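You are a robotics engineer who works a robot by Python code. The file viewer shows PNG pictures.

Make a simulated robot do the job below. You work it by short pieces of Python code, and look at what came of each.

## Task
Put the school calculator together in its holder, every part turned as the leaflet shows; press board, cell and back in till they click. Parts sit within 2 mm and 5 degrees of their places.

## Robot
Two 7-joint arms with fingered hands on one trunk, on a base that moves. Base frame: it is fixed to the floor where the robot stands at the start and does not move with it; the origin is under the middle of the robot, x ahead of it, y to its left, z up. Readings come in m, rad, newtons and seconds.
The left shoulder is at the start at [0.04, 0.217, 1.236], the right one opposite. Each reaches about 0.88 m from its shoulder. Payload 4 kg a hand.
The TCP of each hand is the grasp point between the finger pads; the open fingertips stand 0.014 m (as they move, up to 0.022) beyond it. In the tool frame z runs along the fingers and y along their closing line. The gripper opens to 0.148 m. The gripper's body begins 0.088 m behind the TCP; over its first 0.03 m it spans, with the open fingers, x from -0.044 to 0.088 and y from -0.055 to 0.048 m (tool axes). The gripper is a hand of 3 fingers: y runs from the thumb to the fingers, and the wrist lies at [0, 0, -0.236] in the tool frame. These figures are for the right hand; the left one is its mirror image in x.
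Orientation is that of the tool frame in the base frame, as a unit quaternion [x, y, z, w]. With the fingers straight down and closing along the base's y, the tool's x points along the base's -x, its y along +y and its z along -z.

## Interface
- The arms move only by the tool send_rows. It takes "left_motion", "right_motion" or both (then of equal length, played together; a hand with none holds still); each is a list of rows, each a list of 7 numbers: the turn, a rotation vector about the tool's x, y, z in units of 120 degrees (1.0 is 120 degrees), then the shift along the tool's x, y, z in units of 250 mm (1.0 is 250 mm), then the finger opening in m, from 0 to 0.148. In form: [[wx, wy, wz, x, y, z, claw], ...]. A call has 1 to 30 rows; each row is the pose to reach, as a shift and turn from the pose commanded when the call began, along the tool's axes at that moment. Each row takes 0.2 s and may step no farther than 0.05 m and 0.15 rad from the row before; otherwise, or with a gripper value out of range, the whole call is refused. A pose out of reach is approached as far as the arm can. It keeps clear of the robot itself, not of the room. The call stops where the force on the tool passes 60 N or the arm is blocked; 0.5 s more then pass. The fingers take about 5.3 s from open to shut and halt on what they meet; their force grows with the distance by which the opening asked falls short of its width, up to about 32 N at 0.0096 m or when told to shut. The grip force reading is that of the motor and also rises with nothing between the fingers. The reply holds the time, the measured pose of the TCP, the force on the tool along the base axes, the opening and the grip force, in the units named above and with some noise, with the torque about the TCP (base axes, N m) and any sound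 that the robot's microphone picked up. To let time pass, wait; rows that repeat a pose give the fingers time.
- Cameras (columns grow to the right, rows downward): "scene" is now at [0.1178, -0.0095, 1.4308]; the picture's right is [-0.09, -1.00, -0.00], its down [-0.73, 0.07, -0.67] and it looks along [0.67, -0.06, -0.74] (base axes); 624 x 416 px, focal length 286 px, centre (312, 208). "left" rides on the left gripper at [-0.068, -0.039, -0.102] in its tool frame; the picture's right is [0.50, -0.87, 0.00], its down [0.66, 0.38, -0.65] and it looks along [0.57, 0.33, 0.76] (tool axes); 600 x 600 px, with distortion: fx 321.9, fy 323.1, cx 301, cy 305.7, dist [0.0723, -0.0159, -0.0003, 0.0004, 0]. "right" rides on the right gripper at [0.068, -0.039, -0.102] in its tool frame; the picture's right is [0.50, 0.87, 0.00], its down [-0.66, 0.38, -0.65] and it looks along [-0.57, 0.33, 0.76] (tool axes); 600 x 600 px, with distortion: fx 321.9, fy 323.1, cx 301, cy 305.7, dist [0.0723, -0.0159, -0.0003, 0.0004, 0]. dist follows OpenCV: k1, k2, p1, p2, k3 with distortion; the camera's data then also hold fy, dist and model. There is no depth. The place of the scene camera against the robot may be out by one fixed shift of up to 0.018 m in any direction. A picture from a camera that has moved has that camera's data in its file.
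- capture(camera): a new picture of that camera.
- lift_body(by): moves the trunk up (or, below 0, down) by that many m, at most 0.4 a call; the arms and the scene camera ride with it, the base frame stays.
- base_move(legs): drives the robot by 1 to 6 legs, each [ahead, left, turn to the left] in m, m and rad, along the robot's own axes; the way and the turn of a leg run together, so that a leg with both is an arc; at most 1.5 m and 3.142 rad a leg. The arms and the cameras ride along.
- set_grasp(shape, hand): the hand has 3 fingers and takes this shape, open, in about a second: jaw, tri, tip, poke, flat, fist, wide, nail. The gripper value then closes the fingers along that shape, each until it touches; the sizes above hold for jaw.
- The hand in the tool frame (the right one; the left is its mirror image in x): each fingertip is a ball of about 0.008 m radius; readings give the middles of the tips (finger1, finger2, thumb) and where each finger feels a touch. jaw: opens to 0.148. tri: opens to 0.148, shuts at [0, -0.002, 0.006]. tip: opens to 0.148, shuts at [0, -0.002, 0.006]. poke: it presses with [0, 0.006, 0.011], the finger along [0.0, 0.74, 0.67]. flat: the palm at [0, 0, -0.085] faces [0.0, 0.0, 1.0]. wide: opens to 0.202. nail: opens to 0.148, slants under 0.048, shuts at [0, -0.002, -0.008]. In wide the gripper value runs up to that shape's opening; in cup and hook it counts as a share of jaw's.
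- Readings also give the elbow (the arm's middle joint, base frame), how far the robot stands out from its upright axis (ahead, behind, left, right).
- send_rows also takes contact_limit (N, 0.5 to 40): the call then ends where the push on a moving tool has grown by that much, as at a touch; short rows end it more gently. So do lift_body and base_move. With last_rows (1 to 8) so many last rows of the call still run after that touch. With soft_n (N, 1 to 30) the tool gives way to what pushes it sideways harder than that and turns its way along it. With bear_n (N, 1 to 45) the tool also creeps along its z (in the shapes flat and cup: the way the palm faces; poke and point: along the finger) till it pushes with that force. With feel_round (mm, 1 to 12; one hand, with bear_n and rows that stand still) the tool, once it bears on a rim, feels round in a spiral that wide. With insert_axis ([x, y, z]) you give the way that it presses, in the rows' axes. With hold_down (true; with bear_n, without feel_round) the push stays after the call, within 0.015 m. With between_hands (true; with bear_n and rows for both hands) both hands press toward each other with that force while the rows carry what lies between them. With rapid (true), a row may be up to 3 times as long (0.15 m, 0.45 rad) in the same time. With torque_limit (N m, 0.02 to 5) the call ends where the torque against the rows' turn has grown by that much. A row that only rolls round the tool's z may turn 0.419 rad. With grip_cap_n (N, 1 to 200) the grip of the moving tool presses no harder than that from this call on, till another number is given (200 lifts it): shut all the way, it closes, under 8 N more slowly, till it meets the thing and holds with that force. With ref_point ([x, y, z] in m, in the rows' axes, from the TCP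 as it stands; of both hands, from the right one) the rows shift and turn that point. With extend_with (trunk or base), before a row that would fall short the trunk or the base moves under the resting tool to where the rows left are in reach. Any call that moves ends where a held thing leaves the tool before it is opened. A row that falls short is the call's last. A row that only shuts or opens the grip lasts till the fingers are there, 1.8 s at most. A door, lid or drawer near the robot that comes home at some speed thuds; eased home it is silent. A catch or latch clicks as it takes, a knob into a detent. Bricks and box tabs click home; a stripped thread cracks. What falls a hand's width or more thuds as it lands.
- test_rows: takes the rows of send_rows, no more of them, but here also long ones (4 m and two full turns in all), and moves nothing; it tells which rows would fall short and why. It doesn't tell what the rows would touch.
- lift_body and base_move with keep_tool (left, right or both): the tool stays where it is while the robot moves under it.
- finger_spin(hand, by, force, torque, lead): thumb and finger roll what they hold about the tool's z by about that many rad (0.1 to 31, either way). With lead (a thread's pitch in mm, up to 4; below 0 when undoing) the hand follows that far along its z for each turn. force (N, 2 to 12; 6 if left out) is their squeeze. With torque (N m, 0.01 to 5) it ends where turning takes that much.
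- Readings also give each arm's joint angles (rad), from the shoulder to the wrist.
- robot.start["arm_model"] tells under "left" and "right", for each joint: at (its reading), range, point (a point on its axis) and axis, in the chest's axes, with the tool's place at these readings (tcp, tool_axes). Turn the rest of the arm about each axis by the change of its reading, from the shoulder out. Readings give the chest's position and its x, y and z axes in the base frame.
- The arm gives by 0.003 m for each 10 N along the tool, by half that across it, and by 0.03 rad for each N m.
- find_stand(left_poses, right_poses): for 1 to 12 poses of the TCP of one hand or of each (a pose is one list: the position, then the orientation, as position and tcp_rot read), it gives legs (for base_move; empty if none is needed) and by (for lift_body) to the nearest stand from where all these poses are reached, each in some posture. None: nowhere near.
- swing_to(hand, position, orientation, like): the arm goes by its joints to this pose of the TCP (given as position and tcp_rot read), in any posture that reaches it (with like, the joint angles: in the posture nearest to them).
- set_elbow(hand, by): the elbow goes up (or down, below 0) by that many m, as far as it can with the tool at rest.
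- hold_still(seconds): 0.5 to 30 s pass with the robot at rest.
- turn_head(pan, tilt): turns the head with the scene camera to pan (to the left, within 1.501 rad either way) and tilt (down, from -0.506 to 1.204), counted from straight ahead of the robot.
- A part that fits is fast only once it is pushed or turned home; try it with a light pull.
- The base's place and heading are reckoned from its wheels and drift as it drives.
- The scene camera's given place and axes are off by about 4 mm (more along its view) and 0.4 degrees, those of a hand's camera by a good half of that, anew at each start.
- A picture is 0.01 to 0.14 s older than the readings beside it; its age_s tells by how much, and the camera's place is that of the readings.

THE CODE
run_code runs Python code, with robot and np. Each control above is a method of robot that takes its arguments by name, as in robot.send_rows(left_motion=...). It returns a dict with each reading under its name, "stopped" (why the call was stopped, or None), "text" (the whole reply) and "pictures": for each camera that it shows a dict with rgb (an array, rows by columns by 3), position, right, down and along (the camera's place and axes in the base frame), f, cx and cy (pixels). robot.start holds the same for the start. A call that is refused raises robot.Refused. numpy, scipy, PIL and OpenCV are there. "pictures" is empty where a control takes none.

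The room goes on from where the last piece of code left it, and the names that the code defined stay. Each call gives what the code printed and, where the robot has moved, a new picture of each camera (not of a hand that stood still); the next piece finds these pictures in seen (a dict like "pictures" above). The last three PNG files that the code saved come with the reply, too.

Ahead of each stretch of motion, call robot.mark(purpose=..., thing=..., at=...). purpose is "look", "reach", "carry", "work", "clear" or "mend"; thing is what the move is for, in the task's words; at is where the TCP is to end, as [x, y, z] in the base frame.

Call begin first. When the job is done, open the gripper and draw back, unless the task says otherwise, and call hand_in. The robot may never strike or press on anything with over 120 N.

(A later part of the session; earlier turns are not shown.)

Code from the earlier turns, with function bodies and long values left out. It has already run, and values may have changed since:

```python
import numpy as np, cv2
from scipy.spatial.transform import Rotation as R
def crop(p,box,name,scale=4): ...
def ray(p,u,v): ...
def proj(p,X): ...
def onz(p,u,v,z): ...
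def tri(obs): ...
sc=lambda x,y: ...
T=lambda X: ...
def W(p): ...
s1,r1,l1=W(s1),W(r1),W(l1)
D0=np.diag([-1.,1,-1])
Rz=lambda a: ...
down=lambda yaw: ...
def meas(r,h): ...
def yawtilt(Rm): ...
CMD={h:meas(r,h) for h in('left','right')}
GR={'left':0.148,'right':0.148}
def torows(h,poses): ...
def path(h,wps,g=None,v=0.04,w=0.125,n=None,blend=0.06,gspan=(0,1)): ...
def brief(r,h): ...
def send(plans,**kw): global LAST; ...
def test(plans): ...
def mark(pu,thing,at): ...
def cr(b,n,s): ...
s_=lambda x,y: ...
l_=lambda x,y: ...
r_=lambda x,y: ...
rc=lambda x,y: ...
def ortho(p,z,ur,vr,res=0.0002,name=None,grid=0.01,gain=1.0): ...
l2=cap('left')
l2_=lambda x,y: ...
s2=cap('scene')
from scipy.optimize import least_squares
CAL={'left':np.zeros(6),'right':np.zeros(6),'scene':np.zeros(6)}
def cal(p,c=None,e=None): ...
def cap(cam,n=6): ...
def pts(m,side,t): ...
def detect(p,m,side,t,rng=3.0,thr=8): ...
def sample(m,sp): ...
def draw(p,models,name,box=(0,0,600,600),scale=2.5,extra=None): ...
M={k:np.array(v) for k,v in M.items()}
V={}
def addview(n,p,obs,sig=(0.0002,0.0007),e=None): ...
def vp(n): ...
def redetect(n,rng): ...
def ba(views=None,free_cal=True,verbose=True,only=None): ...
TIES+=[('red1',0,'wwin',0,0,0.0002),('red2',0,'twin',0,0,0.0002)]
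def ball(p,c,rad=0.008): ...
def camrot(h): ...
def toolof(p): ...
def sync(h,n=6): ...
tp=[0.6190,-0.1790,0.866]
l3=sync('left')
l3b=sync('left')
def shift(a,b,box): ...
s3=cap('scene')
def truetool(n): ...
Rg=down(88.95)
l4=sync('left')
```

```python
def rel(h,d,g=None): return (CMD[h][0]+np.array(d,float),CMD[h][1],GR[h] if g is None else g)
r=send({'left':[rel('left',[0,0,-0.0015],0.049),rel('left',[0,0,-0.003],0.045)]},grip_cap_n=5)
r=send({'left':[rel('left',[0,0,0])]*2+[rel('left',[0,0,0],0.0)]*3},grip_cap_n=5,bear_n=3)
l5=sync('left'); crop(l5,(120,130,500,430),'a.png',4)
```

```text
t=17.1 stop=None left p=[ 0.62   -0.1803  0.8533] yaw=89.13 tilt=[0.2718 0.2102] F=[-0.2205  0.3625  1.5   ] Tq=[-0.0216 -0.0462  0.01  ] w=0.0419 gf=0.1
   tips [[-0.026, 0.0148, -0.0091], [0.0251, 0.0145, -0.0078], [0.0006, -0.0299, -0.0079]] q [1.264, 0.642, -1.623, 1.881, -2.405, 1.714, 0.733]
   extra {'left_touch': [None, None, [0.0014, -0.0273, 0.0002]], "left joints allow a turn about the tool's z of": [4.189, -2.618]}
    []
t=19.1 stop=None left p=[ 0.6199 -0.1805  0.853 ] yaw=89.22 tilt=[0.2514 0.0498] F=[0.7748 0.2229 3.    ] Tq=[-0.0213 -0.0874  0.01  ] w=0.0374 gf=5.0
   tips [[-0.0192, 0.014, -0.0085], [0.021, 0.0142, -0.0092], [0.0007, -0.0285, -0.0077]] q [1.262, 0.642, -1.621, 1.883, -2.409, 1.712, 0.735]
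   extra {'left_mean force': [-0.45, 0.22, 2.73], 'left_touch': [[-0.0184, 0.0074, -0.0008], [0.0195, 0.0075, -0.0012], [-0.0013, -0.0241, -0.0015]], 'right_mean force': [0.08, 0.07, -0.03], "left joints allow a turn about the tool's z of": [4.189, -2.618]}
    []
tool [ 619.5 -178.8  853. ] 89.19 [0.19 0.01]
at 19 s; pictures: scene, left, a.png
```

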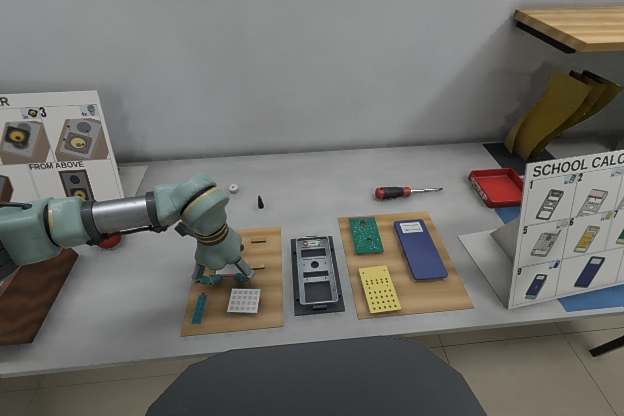

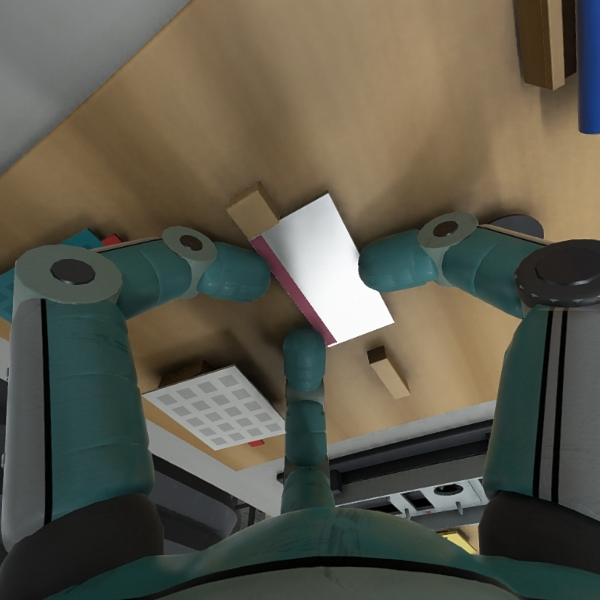

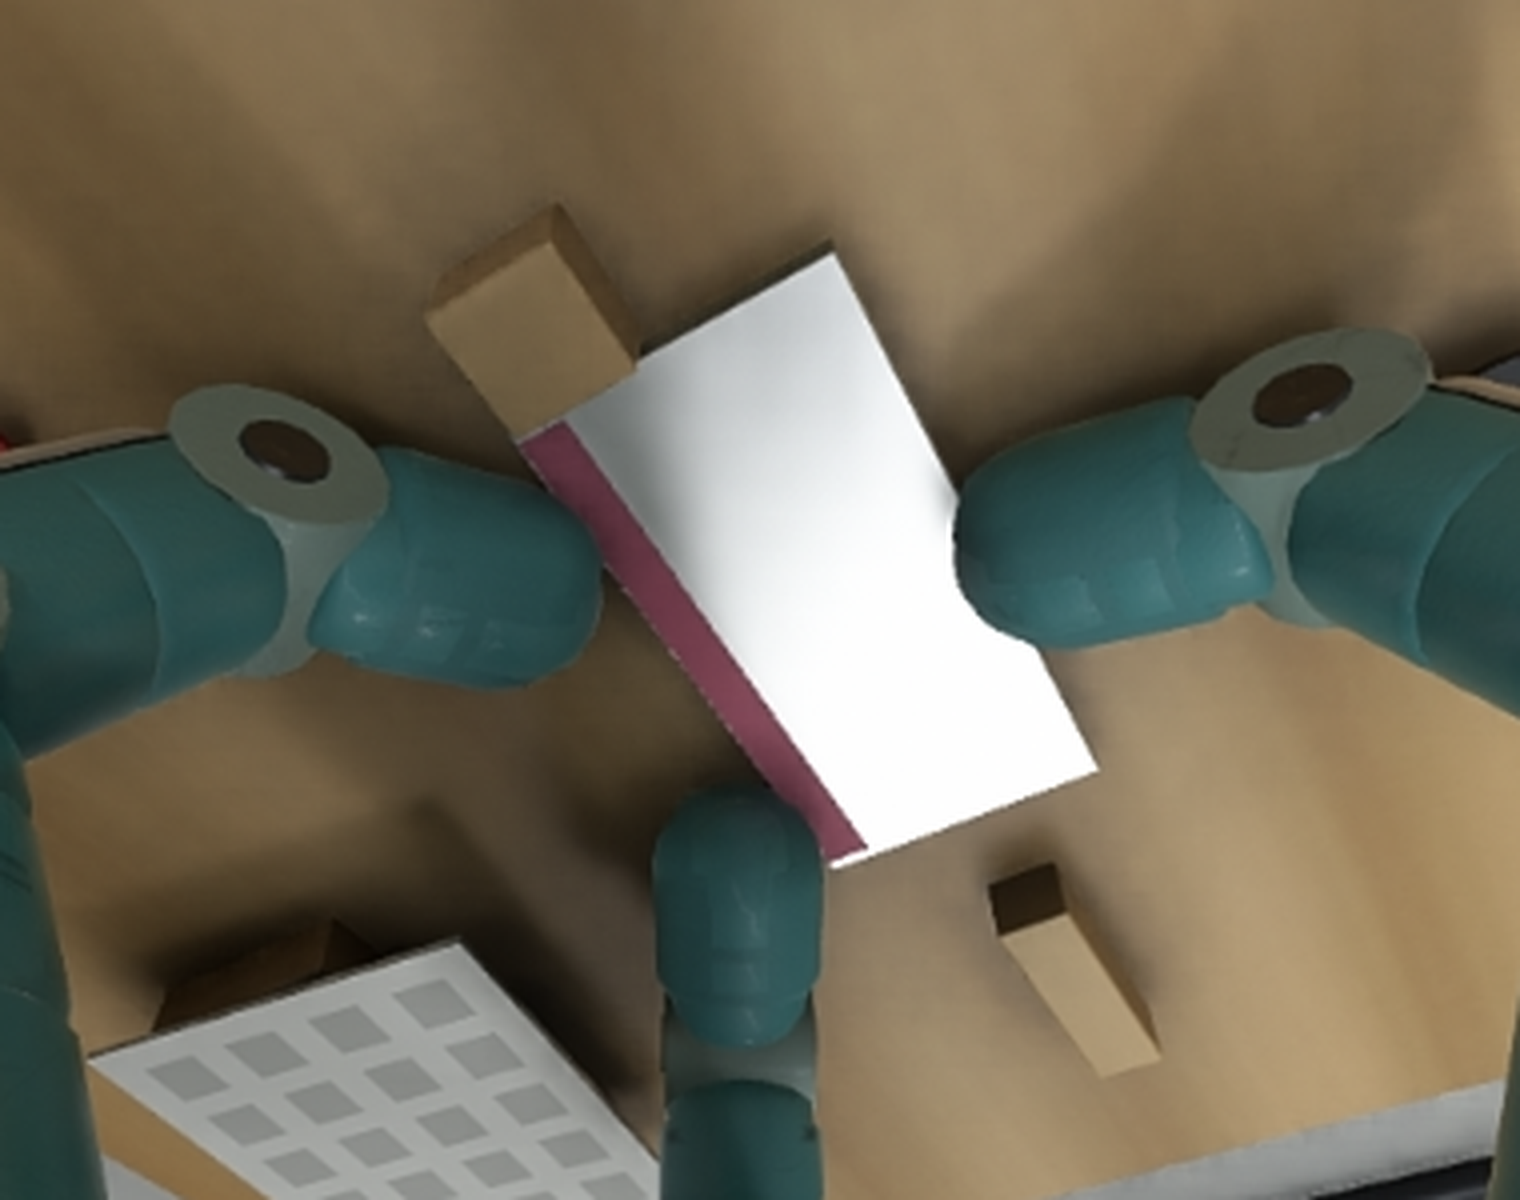

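```python
mark('carry','display',[0.643,-0.371,0.868])
r=send({'left':[rel('left',[0,0,z]) for z in(0.004,0.012,0.020,0.028,0.034)]})
l6=sync('left'); crop(l6,(120,130,500,430),'a.png',4)
```

```text
t=20.5 stop=stopped in row 5 (left hand): the held thing left the tool; the commanded pose is now the measured one left p=[ 0.6197 -0.179   0.8873] yaw=89.22 tilt=[0.1812 0.1404] F=[-0.4384  0.3127 -0.6   ] Tq=[-0.0171  0.0145  0.03  ] w=0.0246 gf=0.0
   tips [[-0.016, 0.0096, -0.0079], [0.0173, 0.0105, -0.0076], [0.0007, -0.021, -0.0075]] q [1.325, 0.656, -1.606, 1.925, -2.368, 1.77, 0.726]
   extra {"left joints allow a turn about the tool's z of": [4.014, -2.618], 'stopped in row 5 (left hand)': 'the held thing left the tool; the commanded pose is now the measured one'}
    []
tool [ 621.4 -178.8  885.7] 89.12 [0.21 0.04]
at 21 s; pictures: scene, left, a.png
```

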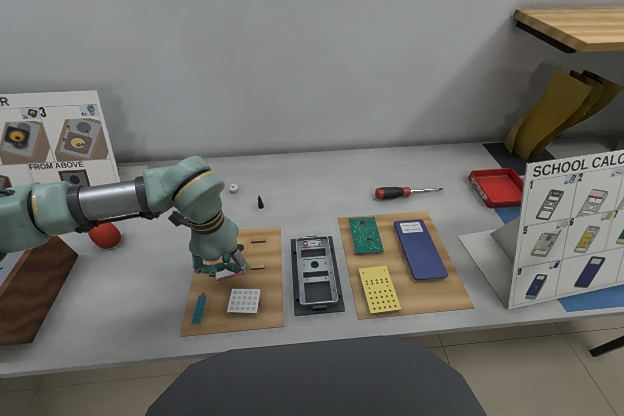

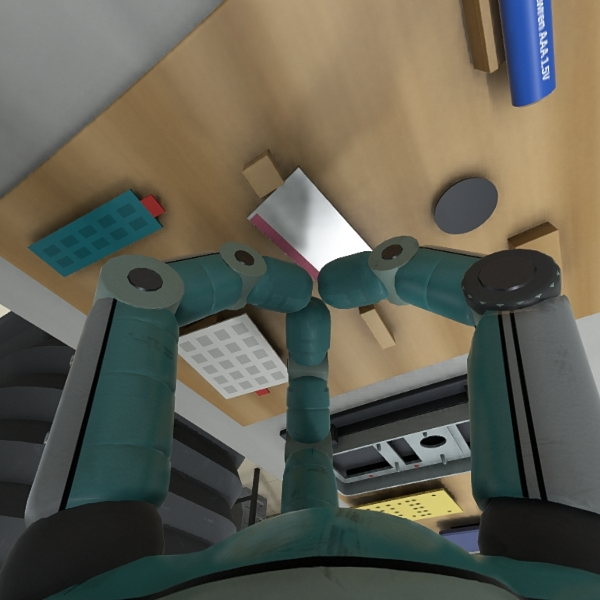

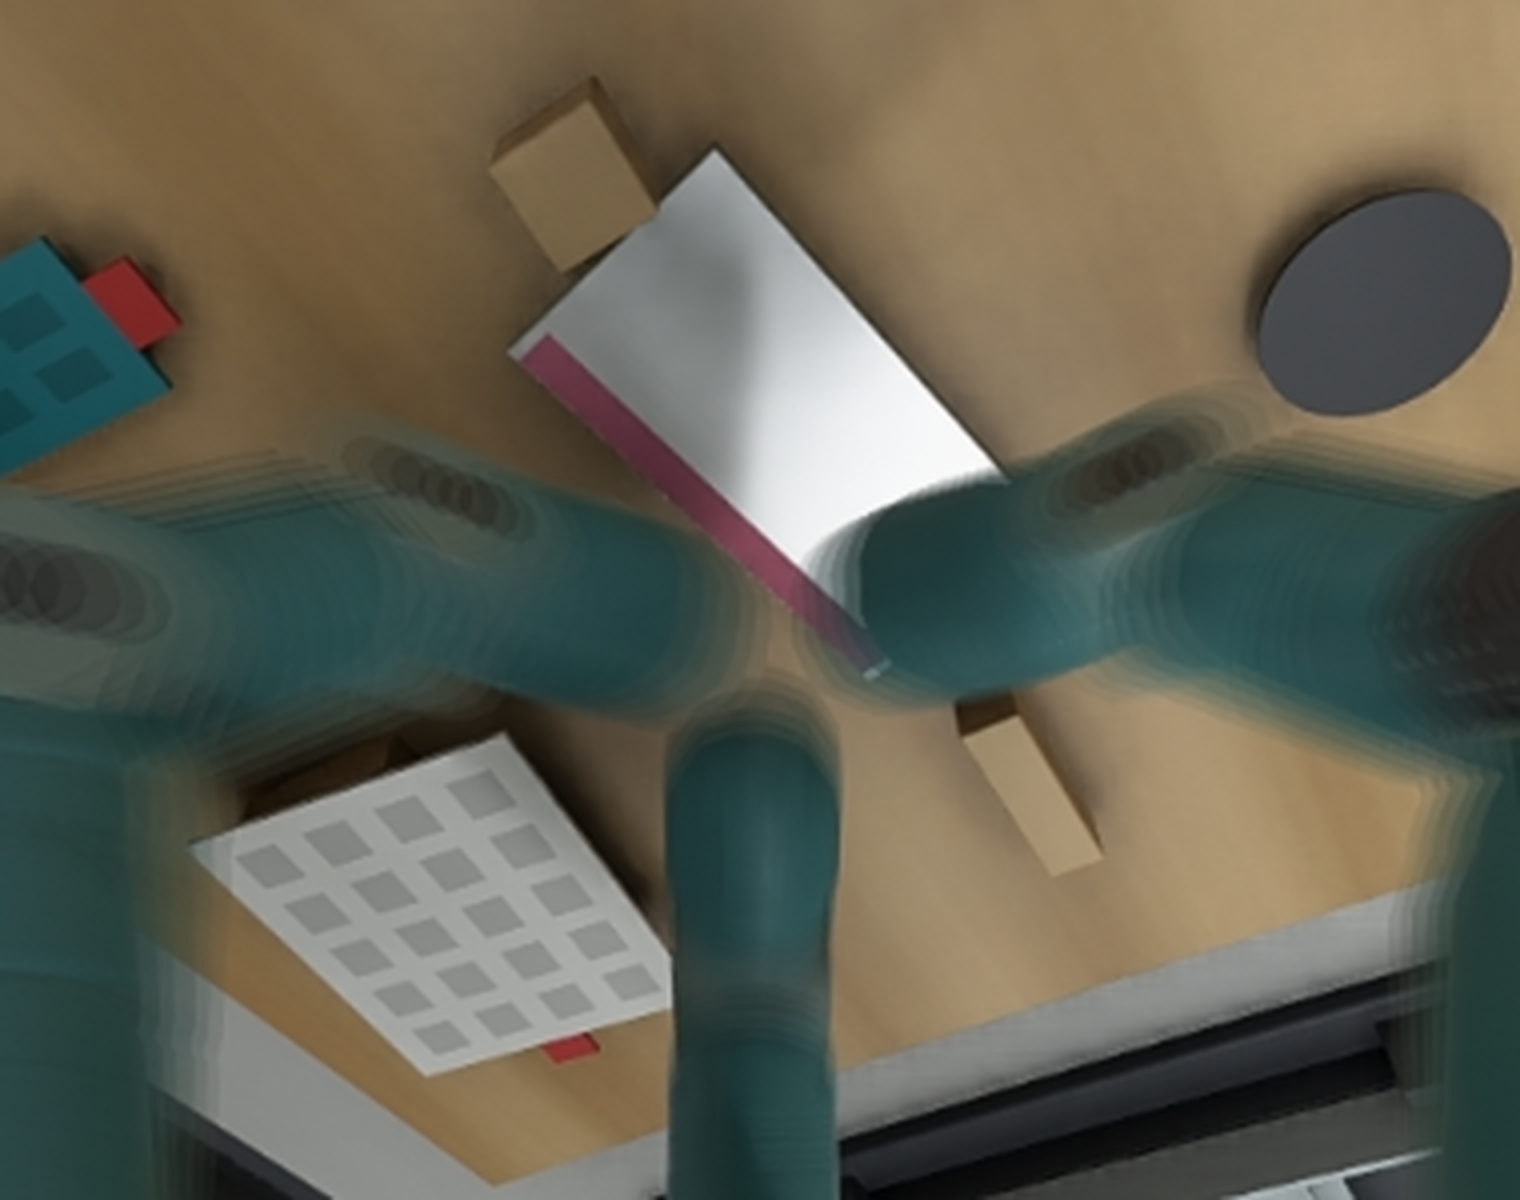

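```python
l6=sync('left')
f=lambda x,y:onz(cal(l6),120+x/4-.5,130+y/4-.5,M['disp'][2])
a,b,c=f(716,149),f(508,352),f(868,680)
print(a,b,c)
cc=(a+c)/2; d=b-c
M['disp2']=np.array([cc[0],cc[1],M['disp'][2],np.arctan2(-d[0],d[1]),*M['disp'][4:]])
for i in(2,4,5): TIES.append(('disp2',i,'disp',i,0,0.00005))
addview('l4',l4,{'Lmat':[('l',-.4,.25),('r',-.15,.15),('r',-.95,-.7),('n',-.95,-.2)],'disp':['f',('l',.3,.9),'r',('n',-.5,.7)],'white':[('f',-.5,.9),'n','l',('r',-.9,-.3)]},sig=(0.0009,0.002),e=V['l3']['e'].copy())
addview('l6',l6,{'Lmat':[('l',-.5,.25),('r',-.25,.05),('r',-.95,-.7),('n',-.95,-.3)],'disp2':[('f',-.3,.9),('l',.55,.9),('l',-.9,-.6),('n',.3,.9)],'white':[('f',-.5,.9),('n',-.9,.5),('r',-.9,-.3)],'teal':['l','n',('r',.2,.9)],'pad':['c']},sig=(0.0009,0.002),e=V['l3']['e'].copy())
for rng in(7,3,1.5):
    for n in('l4','l6'): redetect(n,rng)
    ba(verbose=rng<2)
for n in V: truetool(n)
# finger slant from hub positions (l2)
p=cal(l2); t0,R0=toolof(l2)
for px in[(170,230),(43,267)]:
    o,d=ray(p,*px); o=R0.T@(o-t0); d=R0.T@d
    lat=np.array([-.5,-.866,0]); rad=np.array([-.866,.5,0])
    for off in(0.008,0.010):
        X=o+d*(off-o@lat)/(d@lat); print(px,off,X@rad-0.0311,X[2]+.008)
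_=ortho(vp('l6'),M['disp'][2],(0.56,0.72),(-0.27,-0.10),0.00015,'a.png')
```

```text
tool [ 621.4 -178.9  885.6] 89.11 [0.22 0.03]
[ 0.6372 -0.1464  0.8559] [ 0.6071 -0.1526  0.8559] [ 0.6199 -0.2137  0.8559]
Lmat [ 619.9 -195.9  852.6   -0.8  127.3   99.7] +- [0.9 0.8 1.6 3.1 0.5 0.4]
disp [ 627.9 -179.1  855.6  -19.1   15.5   31.5] +- [0.8 0.8 1.6 3.7 0.1 0.1]
disp2 [ 626.7 -179.9  855.6  207.8   15.5   31.5] +- [0.8 0.8 1.6 4.8 0.1 0.1]
dwin [ 651.6 -371.1  863.8   -1.3   10.9   28.8] +- [1.  1.1 1.7 5.  0.1 0.7]
pad [ 686.5 -195.4  857.3   12. ] +- [0.9 0.8 1.7 0.1]
pwin [ 619.5 -371.1  863.8    9.5] +- [1.  1.  1.7 0.2]
red1 [ 554.4 -404.7  863.8    1.8] +- [1.1 1.1 1.7 0.1]
red2 [ 595.4 -404.8  863.8    1.9] +- [1.1 1.1 1.7 0.2]
teal [ 542.6 -125.3  857.8  -77.3   30.     9.1] +- [0.9 0.9 1.7 4.  0.1 0.1]
twin [ 595.4 -371.1  863.8   -1.3    6.9   27.9] +- [1.  1.  1.7 5.  0.1 0.2]
white [ 548.6 -217.4  865.4 -117.5   25.2   30.2] +- [0.9 0.8 1.6 4.  0.1 0.1]
wwin [ 554.4 -371.1  863.8   -1.3   22.8   27.9] +- [1.1 1.  1.7 5.  0.1 0.2]
left [-2.54 -0.24  0.35 -0.14  0.28  0.68] +- [0.9 1.2 1.3 1.4 2.2 2.4]
l1 429 med 0.07 out 2 [-0.3 -0.1 -0.5  0.7 -0.5 -0. ]
l2 393 med 0.07 out 11 [ 0.8 -0.3  0.3 -0.2  0.3  0. ]
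l3 183 med 0.06 out 7 [-0.7  0.4  0.5  0.1  0.7  0. ]
l4 161 med 0.05 out 1 [ 0.8 -0.5 -0.4 -0.1  0.4  0.2]
l6 211 med 0.05 out 1 [-1.2  0.6  0.1 -0.5 -0.8 -0. ]
true tool [ 610.5 -221.1 1169.6] -0.3 [0.11 0.13]
true tool [ 625.8 -179.7  966.4] 88.55 [0.19 0.09]
true tool [ 619.2 -179.8  865.9] 89.02 [-0.33 -0.29]
true tool [ 620.4 -179.1  856.1] 89.09 [0.16 0.09]
true tool [ 620.  -178.7  885.9] 89.08 [0.21 0.08]
(170, 230) 0.008 0.020556385599239568 -0.006971887979717838
(170, 230) 0.01 0.020207394617858334 -0.009921334586740958
(43, 267) 0.008 0.036125600458559004 -0.03783441643208964
(43, 267) 0.01 0.035246362785124524 -0.039732766129722125
at 21 s; pictures: a.png
```

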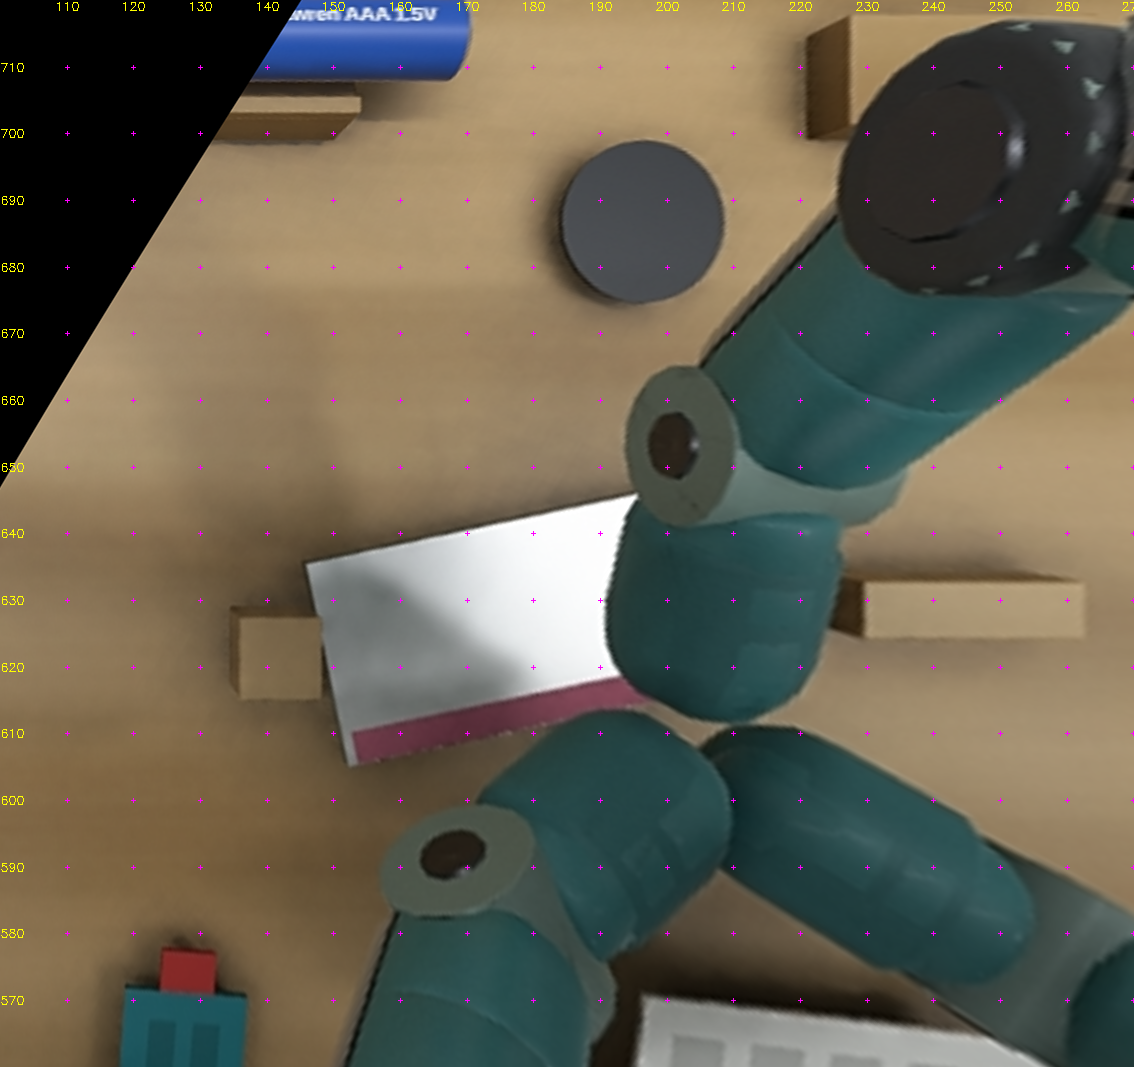

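```python
Rx=lambda a:R.from_rotvec([np.radians(a),0,0]).as_matrix()
Ry=lambda a:R.from_rotvec([0,np.radians(a),0]).as_matrix()
ct={'left':np.array([-.866,-.5,0]),'right':np.array([.866,-.5,0])}
CMD['left']=truetool('l6')
m=M['disp2']; Rg=Rz(np.degrees(m[3]))@Rx(-11)@down(120)
pg=np.array([m[0],m[1],M['Lmat'][2]])-Rg@(ct['left']*0.0163); print(pg)
mark('mend','display',pg)
r=send({'left':path('left',[(pg+[0,0,0.008],Rg)],g=0.046,n=9,gspan=(0,.8))})
l7=sync('left',2); draw(cal(l7),[M[k] for k in('disp2','white','pad','Lmat','teal')],'a.png',(0,0,600,450),2.7)
```

```text
true tool [ 620.  -178.7  885.9] 89.08 [0.21 0.08]
[ 0.63   -0.1956  0.8557]
t=23.5 stop=None left p=[ 0.6306 -0.1961  0.8644] yaw=131.95 tilt=[-10.567   -2.2412] F=[-0.1184 -0.4858 -0.7   ] Tq=[ 0.0168  0.0268 -0.02  ] w=0.0474 gf=0.0
   tips [[-0.0271, 0.016, -0.0076], [0.027, 0.0156, -0.0082], [0.0001, -0.0314, -0.0077]] q [1.084, 0.7, -1.347, 1.901, -2.424, 1.686, 1.374]
   extra {"left joints allow a turn about the tool's z of": [4.887, -1.92]}
    []
tool [ 630.2 -195.2  863.6] 131.84 [-10.66  -2.24]
at 24 s; pictures: scene, left, a.png
```

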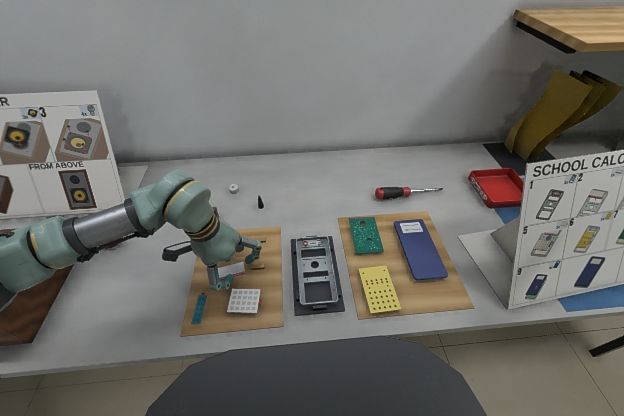

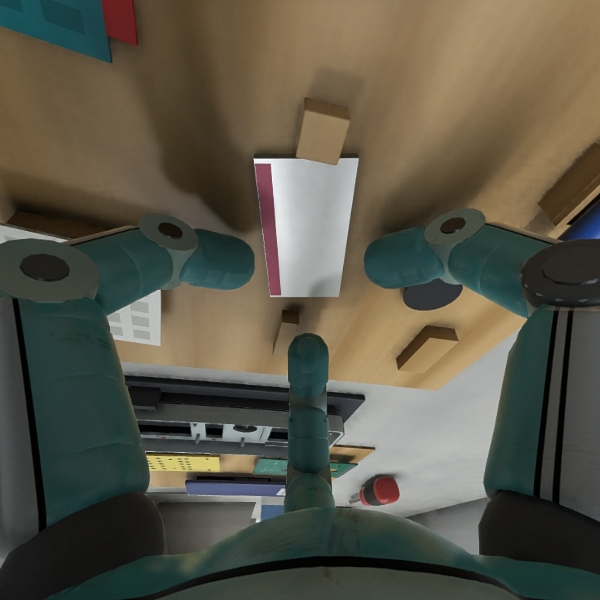

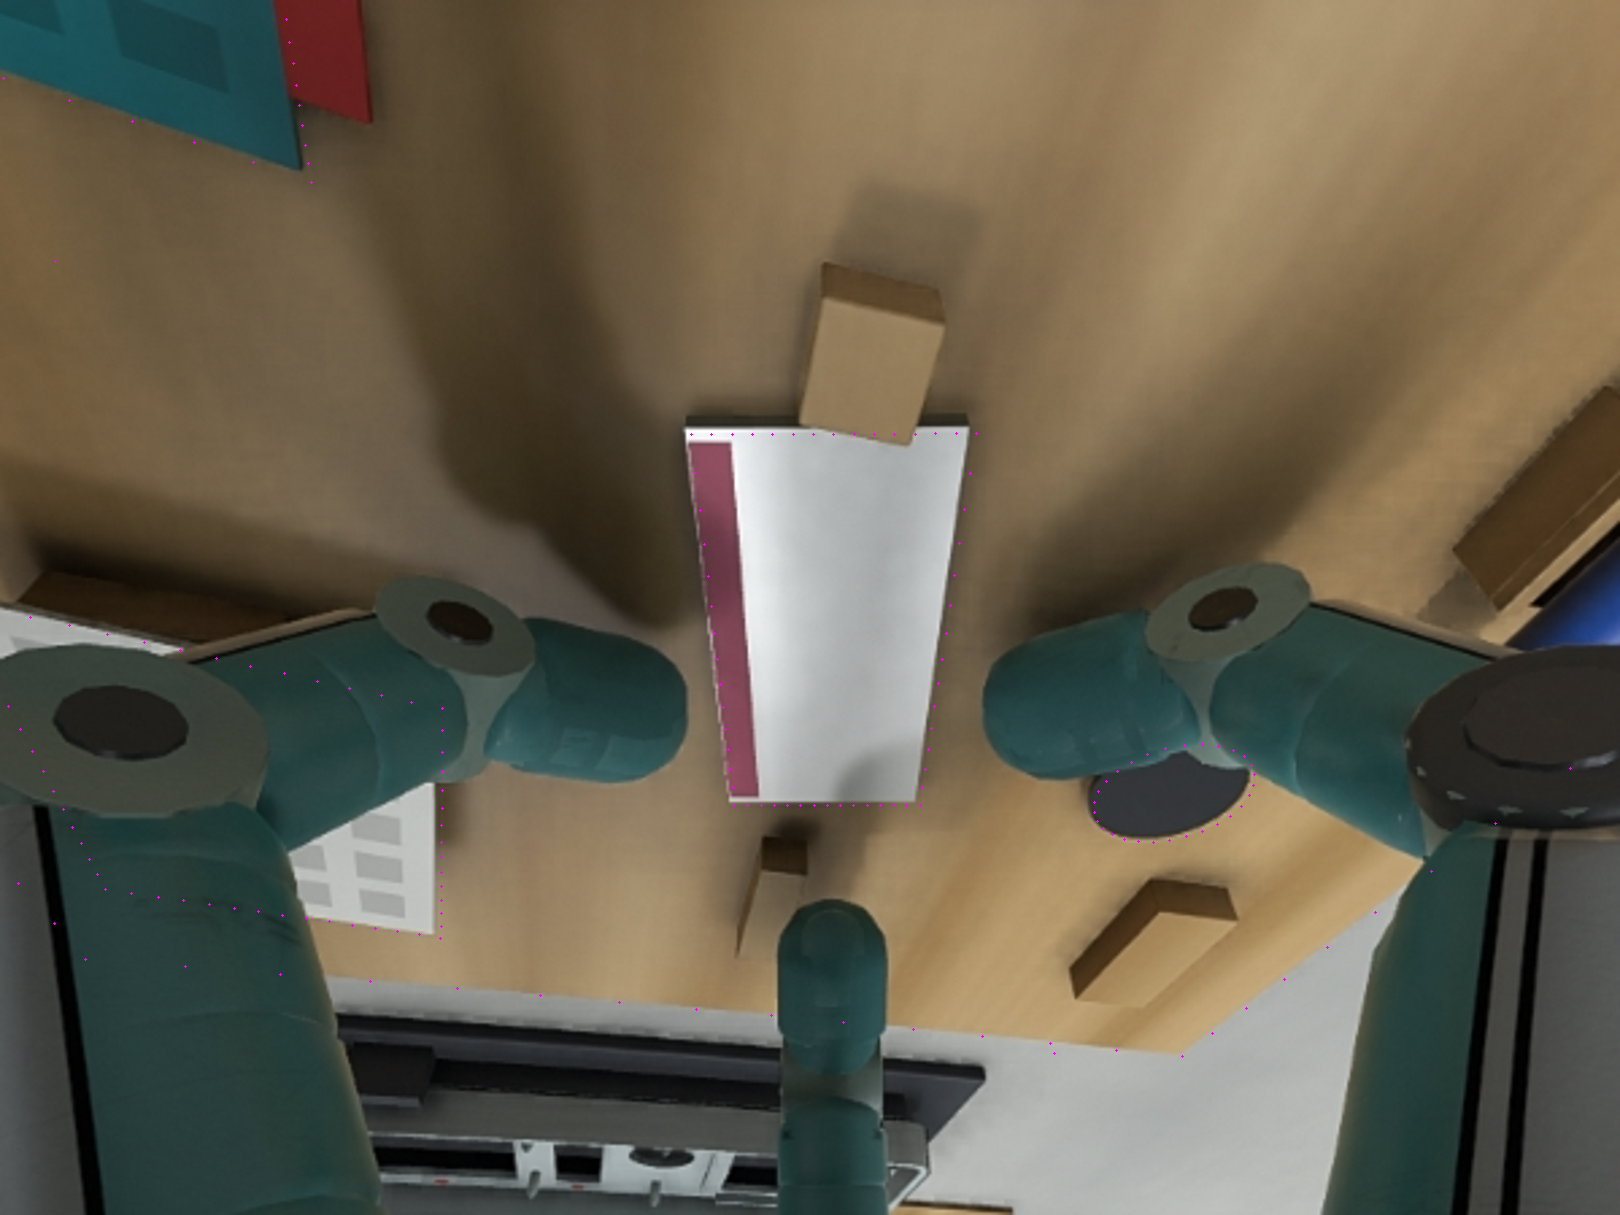

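```python
print('elbow',T(r['left_elbow']))
addview('l7',l7,{'Lmat':[('r',-.4,.2),('r',.7,.95),('f',-.95,-.4)],'disp2':['f',('l',.7,.9),('l',-.9,-.3),'n','r'],'white':[('f',-.9,0),('r',.3,.9)],'teal':[('r',.4,.9)],'pad':[('c',-2.8,-.3)]},sig=(0.0009,0.002))
for rng in(7,3,1.5): redetect('l7',rng); ba(verbose=False)
print(CAL['left']*1000,V['l7']['e']*1000,M['Lmat'],M['disp2'])
CMD['left']=truetool('l7')
m=M['disp2']; pg=np.array([m[0]-0.0004,m[1],M['Lmat'][2]])-Rg@(ct['left']*0.0163)
r=send({'left':[(pg+[0,0,z],Rg,0.046) for z in (0.004,0.002,0.001,0,-0.001,-0.002,-0.003,-0.004)]},contact_limit=2)
if r['stopped']:
    r=send({'left':[rel('left',[0,0,0],0.0)]*3},grip_cap_n=5,bear_n=2)
l8=sync('left',2); crop(l8,(120,130,500,430),'a.png',4)
```

```text
elbow [0.4814 0.0931 1.1002]
[-2.5406 -0.0568  0.7846 -0.1997  0.3803  0.7557] [ 0.5254  0.2835  0.2205 -0.3551  0.3295 -0.2695] [ 0.6196 -0.1961  0.8525 -0.0007  0.1272  0.0996] [ 0.6264 -0.1801  0.8555  0.2089  0.0155  0.0315]
true tool [ 630.8 -195.5  863.7] 131.86 [-10.68  -2.25]
t=25.4 stop=stopped in row 7 (left hand): the force on the tool changed by as much as was asked; the commanded pose now lies on the row's line, as far along as the tool got left p=[ 0.6298 -0.1968  0.8564] yaw=131.95 tilt=[-10.567   -2.2412] F=[-0.4833 -0.2939  0.8   ] Tq=[ 0.0024  0.0097 -0.05  ] w=0.0473 gf=0.1
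   tips [[-0.0264, 0.0166, -0.0077], [0.027, 0.0156, -0.0082], [0.0001, -0.0314, -0.0077]] q [1.068, 0.698, -1.351, 1.895, -2.435, 1.672, 1.379]
   extra {'left_touch': [[-0.0246, 0.0091, -0.0005], None, None], "left joints allow a turn about the tool's z of": [4.887, -1.92], 'stopped in row 7 (left hand)': "the force on the tool changed by as much as was asked; the commanded pose now lies on the row's line, as far along as the tool got"}
    []
t=28.4 stop=None left p=[ 0.6301 -0.1964  0.856 ] yaw=131.95 tilt=[-10.567   -2.2412] F=[0.8956 0.2964 2.1   ] Tq=[ 0.0533  0.0076 -0.01  ] w=0.0203 gf=3.0
   tips [[-0.0201, 0.0138, -0.0078], [0.002, 0.0008, -0.0112], [0.0004, -0.0241, -0.0078]] q [1.066, 0.698, -1.351, 1.894, -2.435, 1.672, 1.379]
   extra {'left_mean force': [-0.16, 0.76, 2.15], 'left_touch': [[-0.0194, 0.008, 0.0001], None, [-0.0041, -0.0189, 0.0011]], 'right_mean force': [0.07, 0.05, -0.12], "left joints allow a turn about the tool's z of": [4.887, -1.92]}
    []
tool [ 629.7 -195.4  855.8] 131.9 [-10.47  -2.29]
at 28 s; pictures: scene, left, a.png
```

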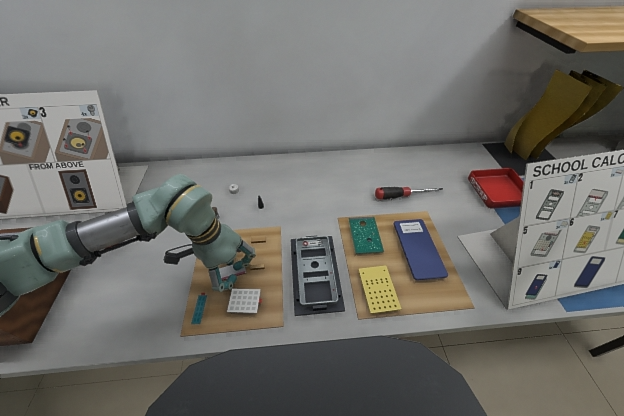

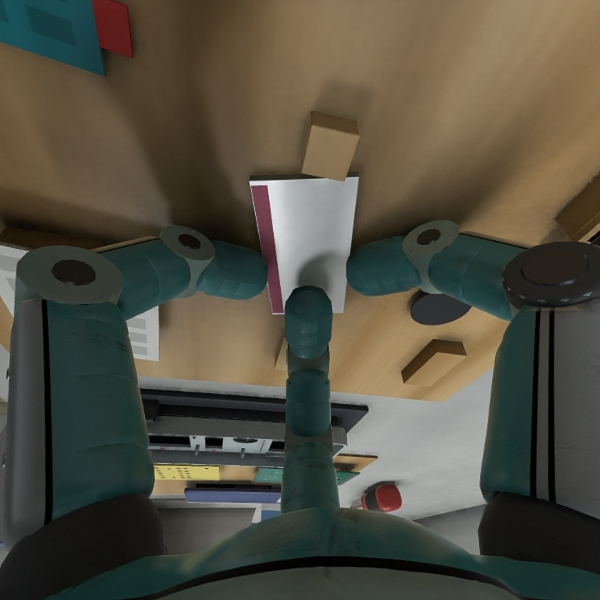

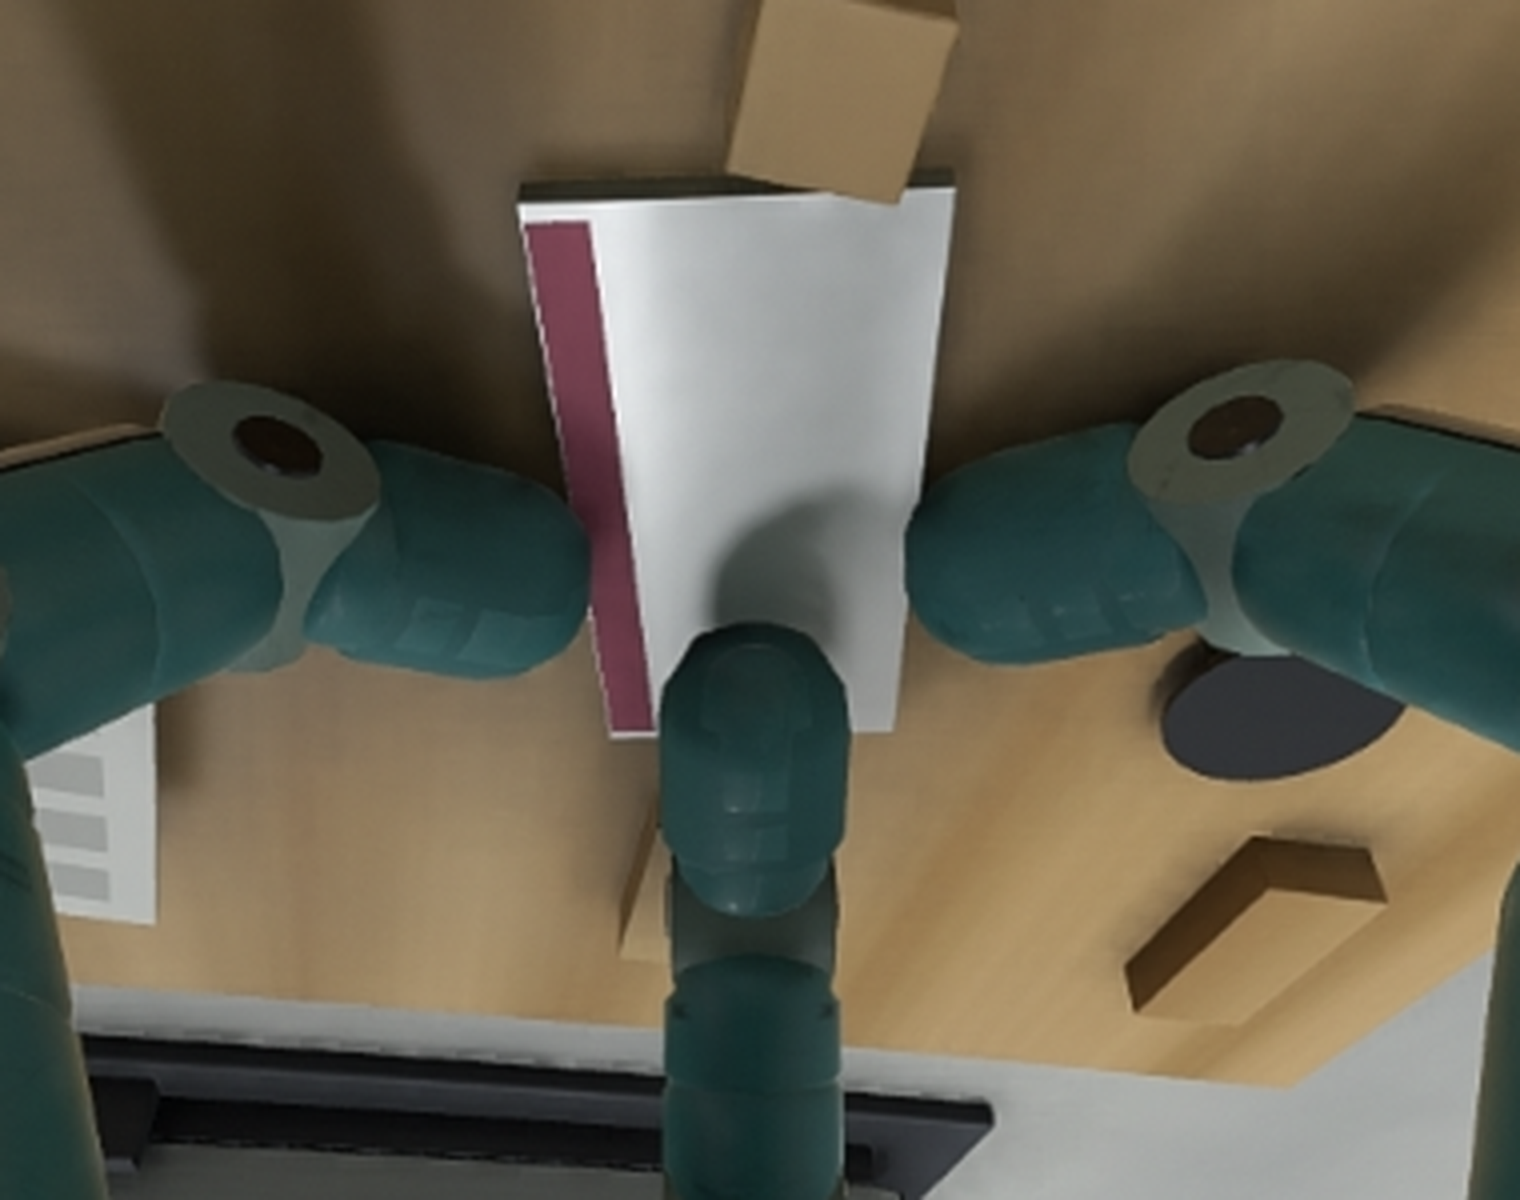

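```python
_pts=pts
def mrot(m): return (R.from_rotvec([m[6],m[7],0]).as_matrix() if len(m)==8 else np.eye(3))@Rz(np.degrees(m[3]))
def pts(m,side,t):
    if len(m)==8:
        return (_pts(m[:6],side,t)-m[:3])@R.from_rotvec([m[6],m[7],0]).as_matrix().T+m[:3]
    return _pts(m,side,t)
def fitrect(p,m,sides,corners=None,rngs=(5,2.5,1.5),sig=None):
    m=np.r_[m,0,0] if len(m)==6 else np.array(m,float); m0=m.copy()
    sig=np.array([.02,.02,.02,.3,3e-5,3e-5,.3,.3]) if sig is None else np.array(sig)
    if corners:
        def f(x): return np.r_[np.concatenate([proj(p,pts(x,k[0],np.array([1. if k[1]=='l' else -1.])))[0]-v for k,v in corners.items()]),(x-m0)/sig]
        m=least_squares(f,m,x_scale=1e-3).x
    for rng in rngs:
        dd=[(sp[0],detect(p,m,*sample(m,sp),rng)) for sp in sides]; dd=[x for x in dd if len(x[1])]
        def res(x): return np.concatenate([((proj(p,pts(x,s,d[:,0]))-d[:,1:3])*d[:,3:5]).sum(1) for s,d in dd])
        def f(x): e=res(x); return np.r_[np.sign(e)*np.sqrt(np.log1p((e/.5)**2))*.5/0.7,(x-m0)/sig]
        s=least_squares(f,m,x_scale=1e-3); m=s.x
    sd=np.sqrt(np.diag(np.linalg.inv(s.jac.T@s.jac))); e=res(m)
    print('fit',np.round(m[:3]*1000,1),'yaw %.2f'%np.degrees(m[3]),'tilt',np.round(np.degrees(m[6:]),2),'half',np.round(m[4:6]*1000,2),'sd',np.round(sd[:3]*1000,2),np.round(np.degrees(sd[[3,6,7]]),2),'med %.2f'%np.median(abs(e)),'out',int((abs(e)>1).sum()),'/',len(e))
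    return m
def tomodel(c,Rm,half):
    y,tl=yawtilt(Rm@D0); return np.r_[c,np.radians(y),half,np.radians(tl)]
def inhand(m,tool): return tool[1].T@(m[:3]-tool[0]),tool[1].T@mrot(m)
def fromhand(ih,tool,half): return tomodel(tool[0]+tool[1]@ih[0],tool[1]@ih[1],half)
c4=lambda x,y:np.array([120+x/4-.5,130+y/4-.5])
dsides=[('f',.3,.9),('n',.35,.9),('l',.8,.95),('l',-.9,0),('r',-.95,-.7),('r',.75,.95),('f',-.95,-.55),('n',-.95,-.55)]
m=fitrect(cal(l8),M['disp2'],dsides,dict(fl=c4(956,185),nl=c4(518,203),nr=c4(610,740),fr=c4(893,731)))
IH=inhand(m,toolof(l8)); print(IH[0],IH[0]@ct['left'])
```

```text
fit [ 626.  -181.4  855.6] yaw 14.28 tilt [ 0.9  -1.25] half [15.5  31.49] sd [0.07 0.2  0.24] [0.12 0.22 0.36] med 0.37 out 2 / 112
[-0.0127 -0.0065 -0.0025] 0.014242412291655468
at 28 s; pictures: none, as the robot has not moved
```

```python
mark('carry','display',[0.651,-0.385,0.872])
r=send({'left':[rel('left',[0,-0.001*k,z]) for k,z in enumerate((0.002,0.006))]})
l9=sync('left',2); crop(l9,(120,130,500,430),'a.png',4)
m=fitrect(cal(l9),fromhand(IH,toolof(l9),M['disp'][4:6]),dsides,rngs=(8,5,2.5,1.5))
IH2=inhand(m,toolof(l9)); print(IH2[0])
```

```text
t=29.3 stop=None left p=[ 0.6283 -0.1976  0.8612] yaw=131.95 tilt=[-10.567   -2.2412] F=[ 0.8507 -0.3102 -0.6   ] Tq=[ 0.    0.   -0.04] w=0.0211 gf=3.3
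   tips [[-0.021, 0.0138, -0.0065], [0.0033, 0.0017, -0.0098], [0.0002, -0.0243, -0.0062]] q [1.077, 0.698, -1.349, 1.904, -2.431, 1.682, 1.381]
   extra {'left_touch': [[-0.0201, 0.0072, 0.0001], None, [-0.0054, -0.0204, -0.0002]], "left joints allow a turn about the tool's z of": [4.887, -1.92]}
    []
tool [ 630.1 -196.2  860.8] 132.0 [-10.68  -2.28]
fit [ 626.5 -181.8  860.3] yaw 12.46 tilt [0.23 0.05] half [15.5 31.5] sd [0.06 0.19 0.23] [0.12 0.19 0.27] med 0.05 out 5 / 112
[-0.013  -0.0069 -0.0023]
at 29 s; pictures: scene, left, a.png
```

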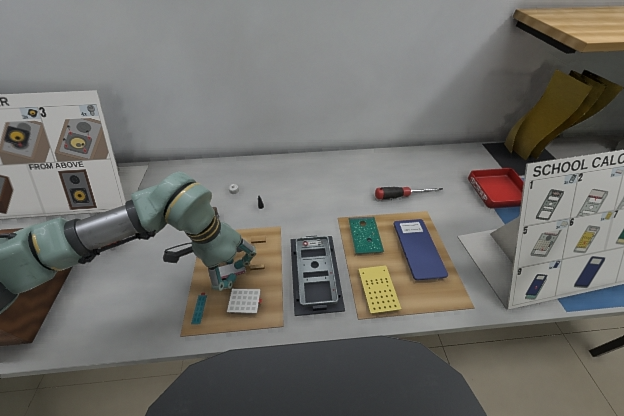

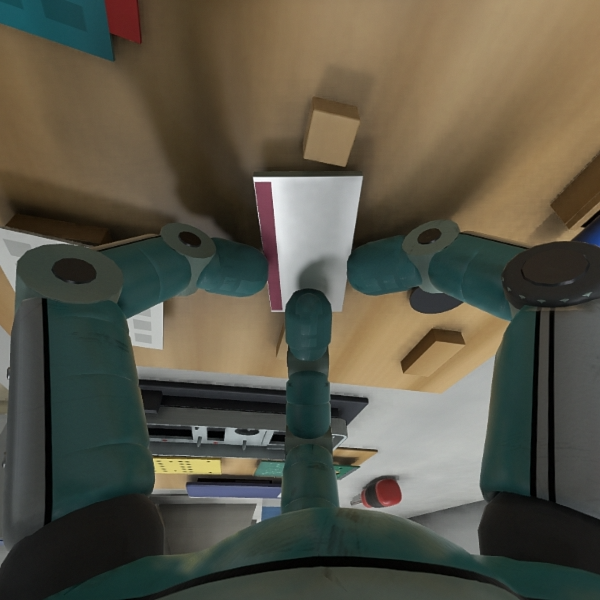

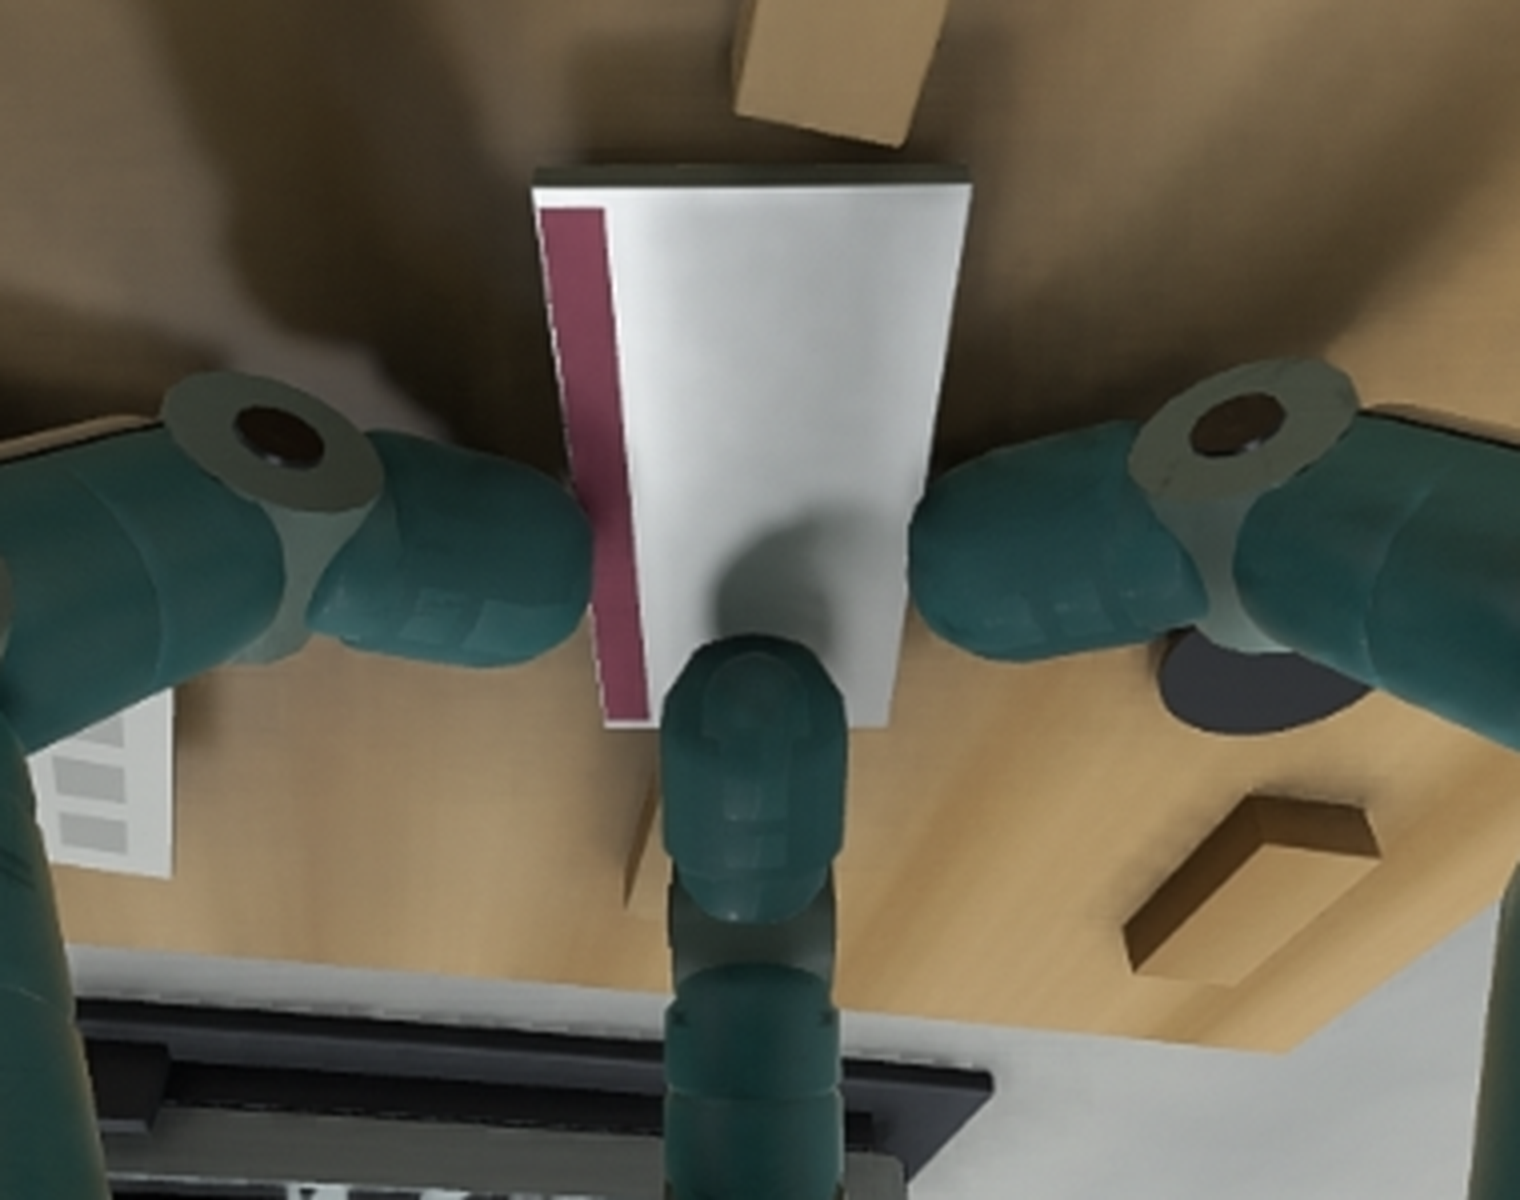

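```python
IH=IH2
def toolfor(ih,c,Rm=np.eye(3)):
    Rt_=Rm@ih[1].T; return np.array(c)-Rt_@ih[0],Rt_
w1=toolfor(IH,[0.628,-0.190,0.888],Rz(11)); w2=toolfor(IH,[0.651,-0.369,0.895])
r=send({'left':path('left',[w1,w2],v=0.022,blend=0.05)})
l10=sync('left',2); crop(l10,(60,0,560,430),'a.png',3.2)
m=fitrect(cal(l10),fromhand(IH,toolof(l10),M['disp'][4:6]),dsides,rngs=(8,5,2.5,1.5))
IH2=inhand(m,toolof(l10)); print(IH2[0])
```

```text
t=32.2 stop=None left p=[ 0.6498 -0.3836  0.8965] yaw=119.77 tilt=[-11.5929   0.2479] F=[0.9666 0.5879 0.3   ] Tq=[-0.0071 -0.0291 -0.01  ] w=0.0211 gf=3.1
   tips [[-0.021, 0.0138, -0.0065], [0.0033, 0.0017, -0.0098], [0.0002, -0.0243, -0.0062]] q [1.22, 0.218, -1.41, 1.6, -2.407, 1.756, 1.319]
   extra {'left_touch': [[-0.02, 0.0073, -0.0005], None, [-0.0049, -0.0206, -0.0002]], "left joints allow a turn about the tool's z of": [4.538, -1.92]}
    []
tool [ 648.7 -383.6  895.9] 119.7 [-11.52   0.27]
fit [ 648.4 -369.4  894. ] yaw -0.12 tilt [-0.84 -1.89] half [15.51 31.5 ] sd [0.04 0.22 0.25] [0.11 0.21 0.34] med 0.12 out 10 / 102
[-0.0126 -0.0069 -0.001 ]
at 32 s; pictures: scene, left, a.png
```

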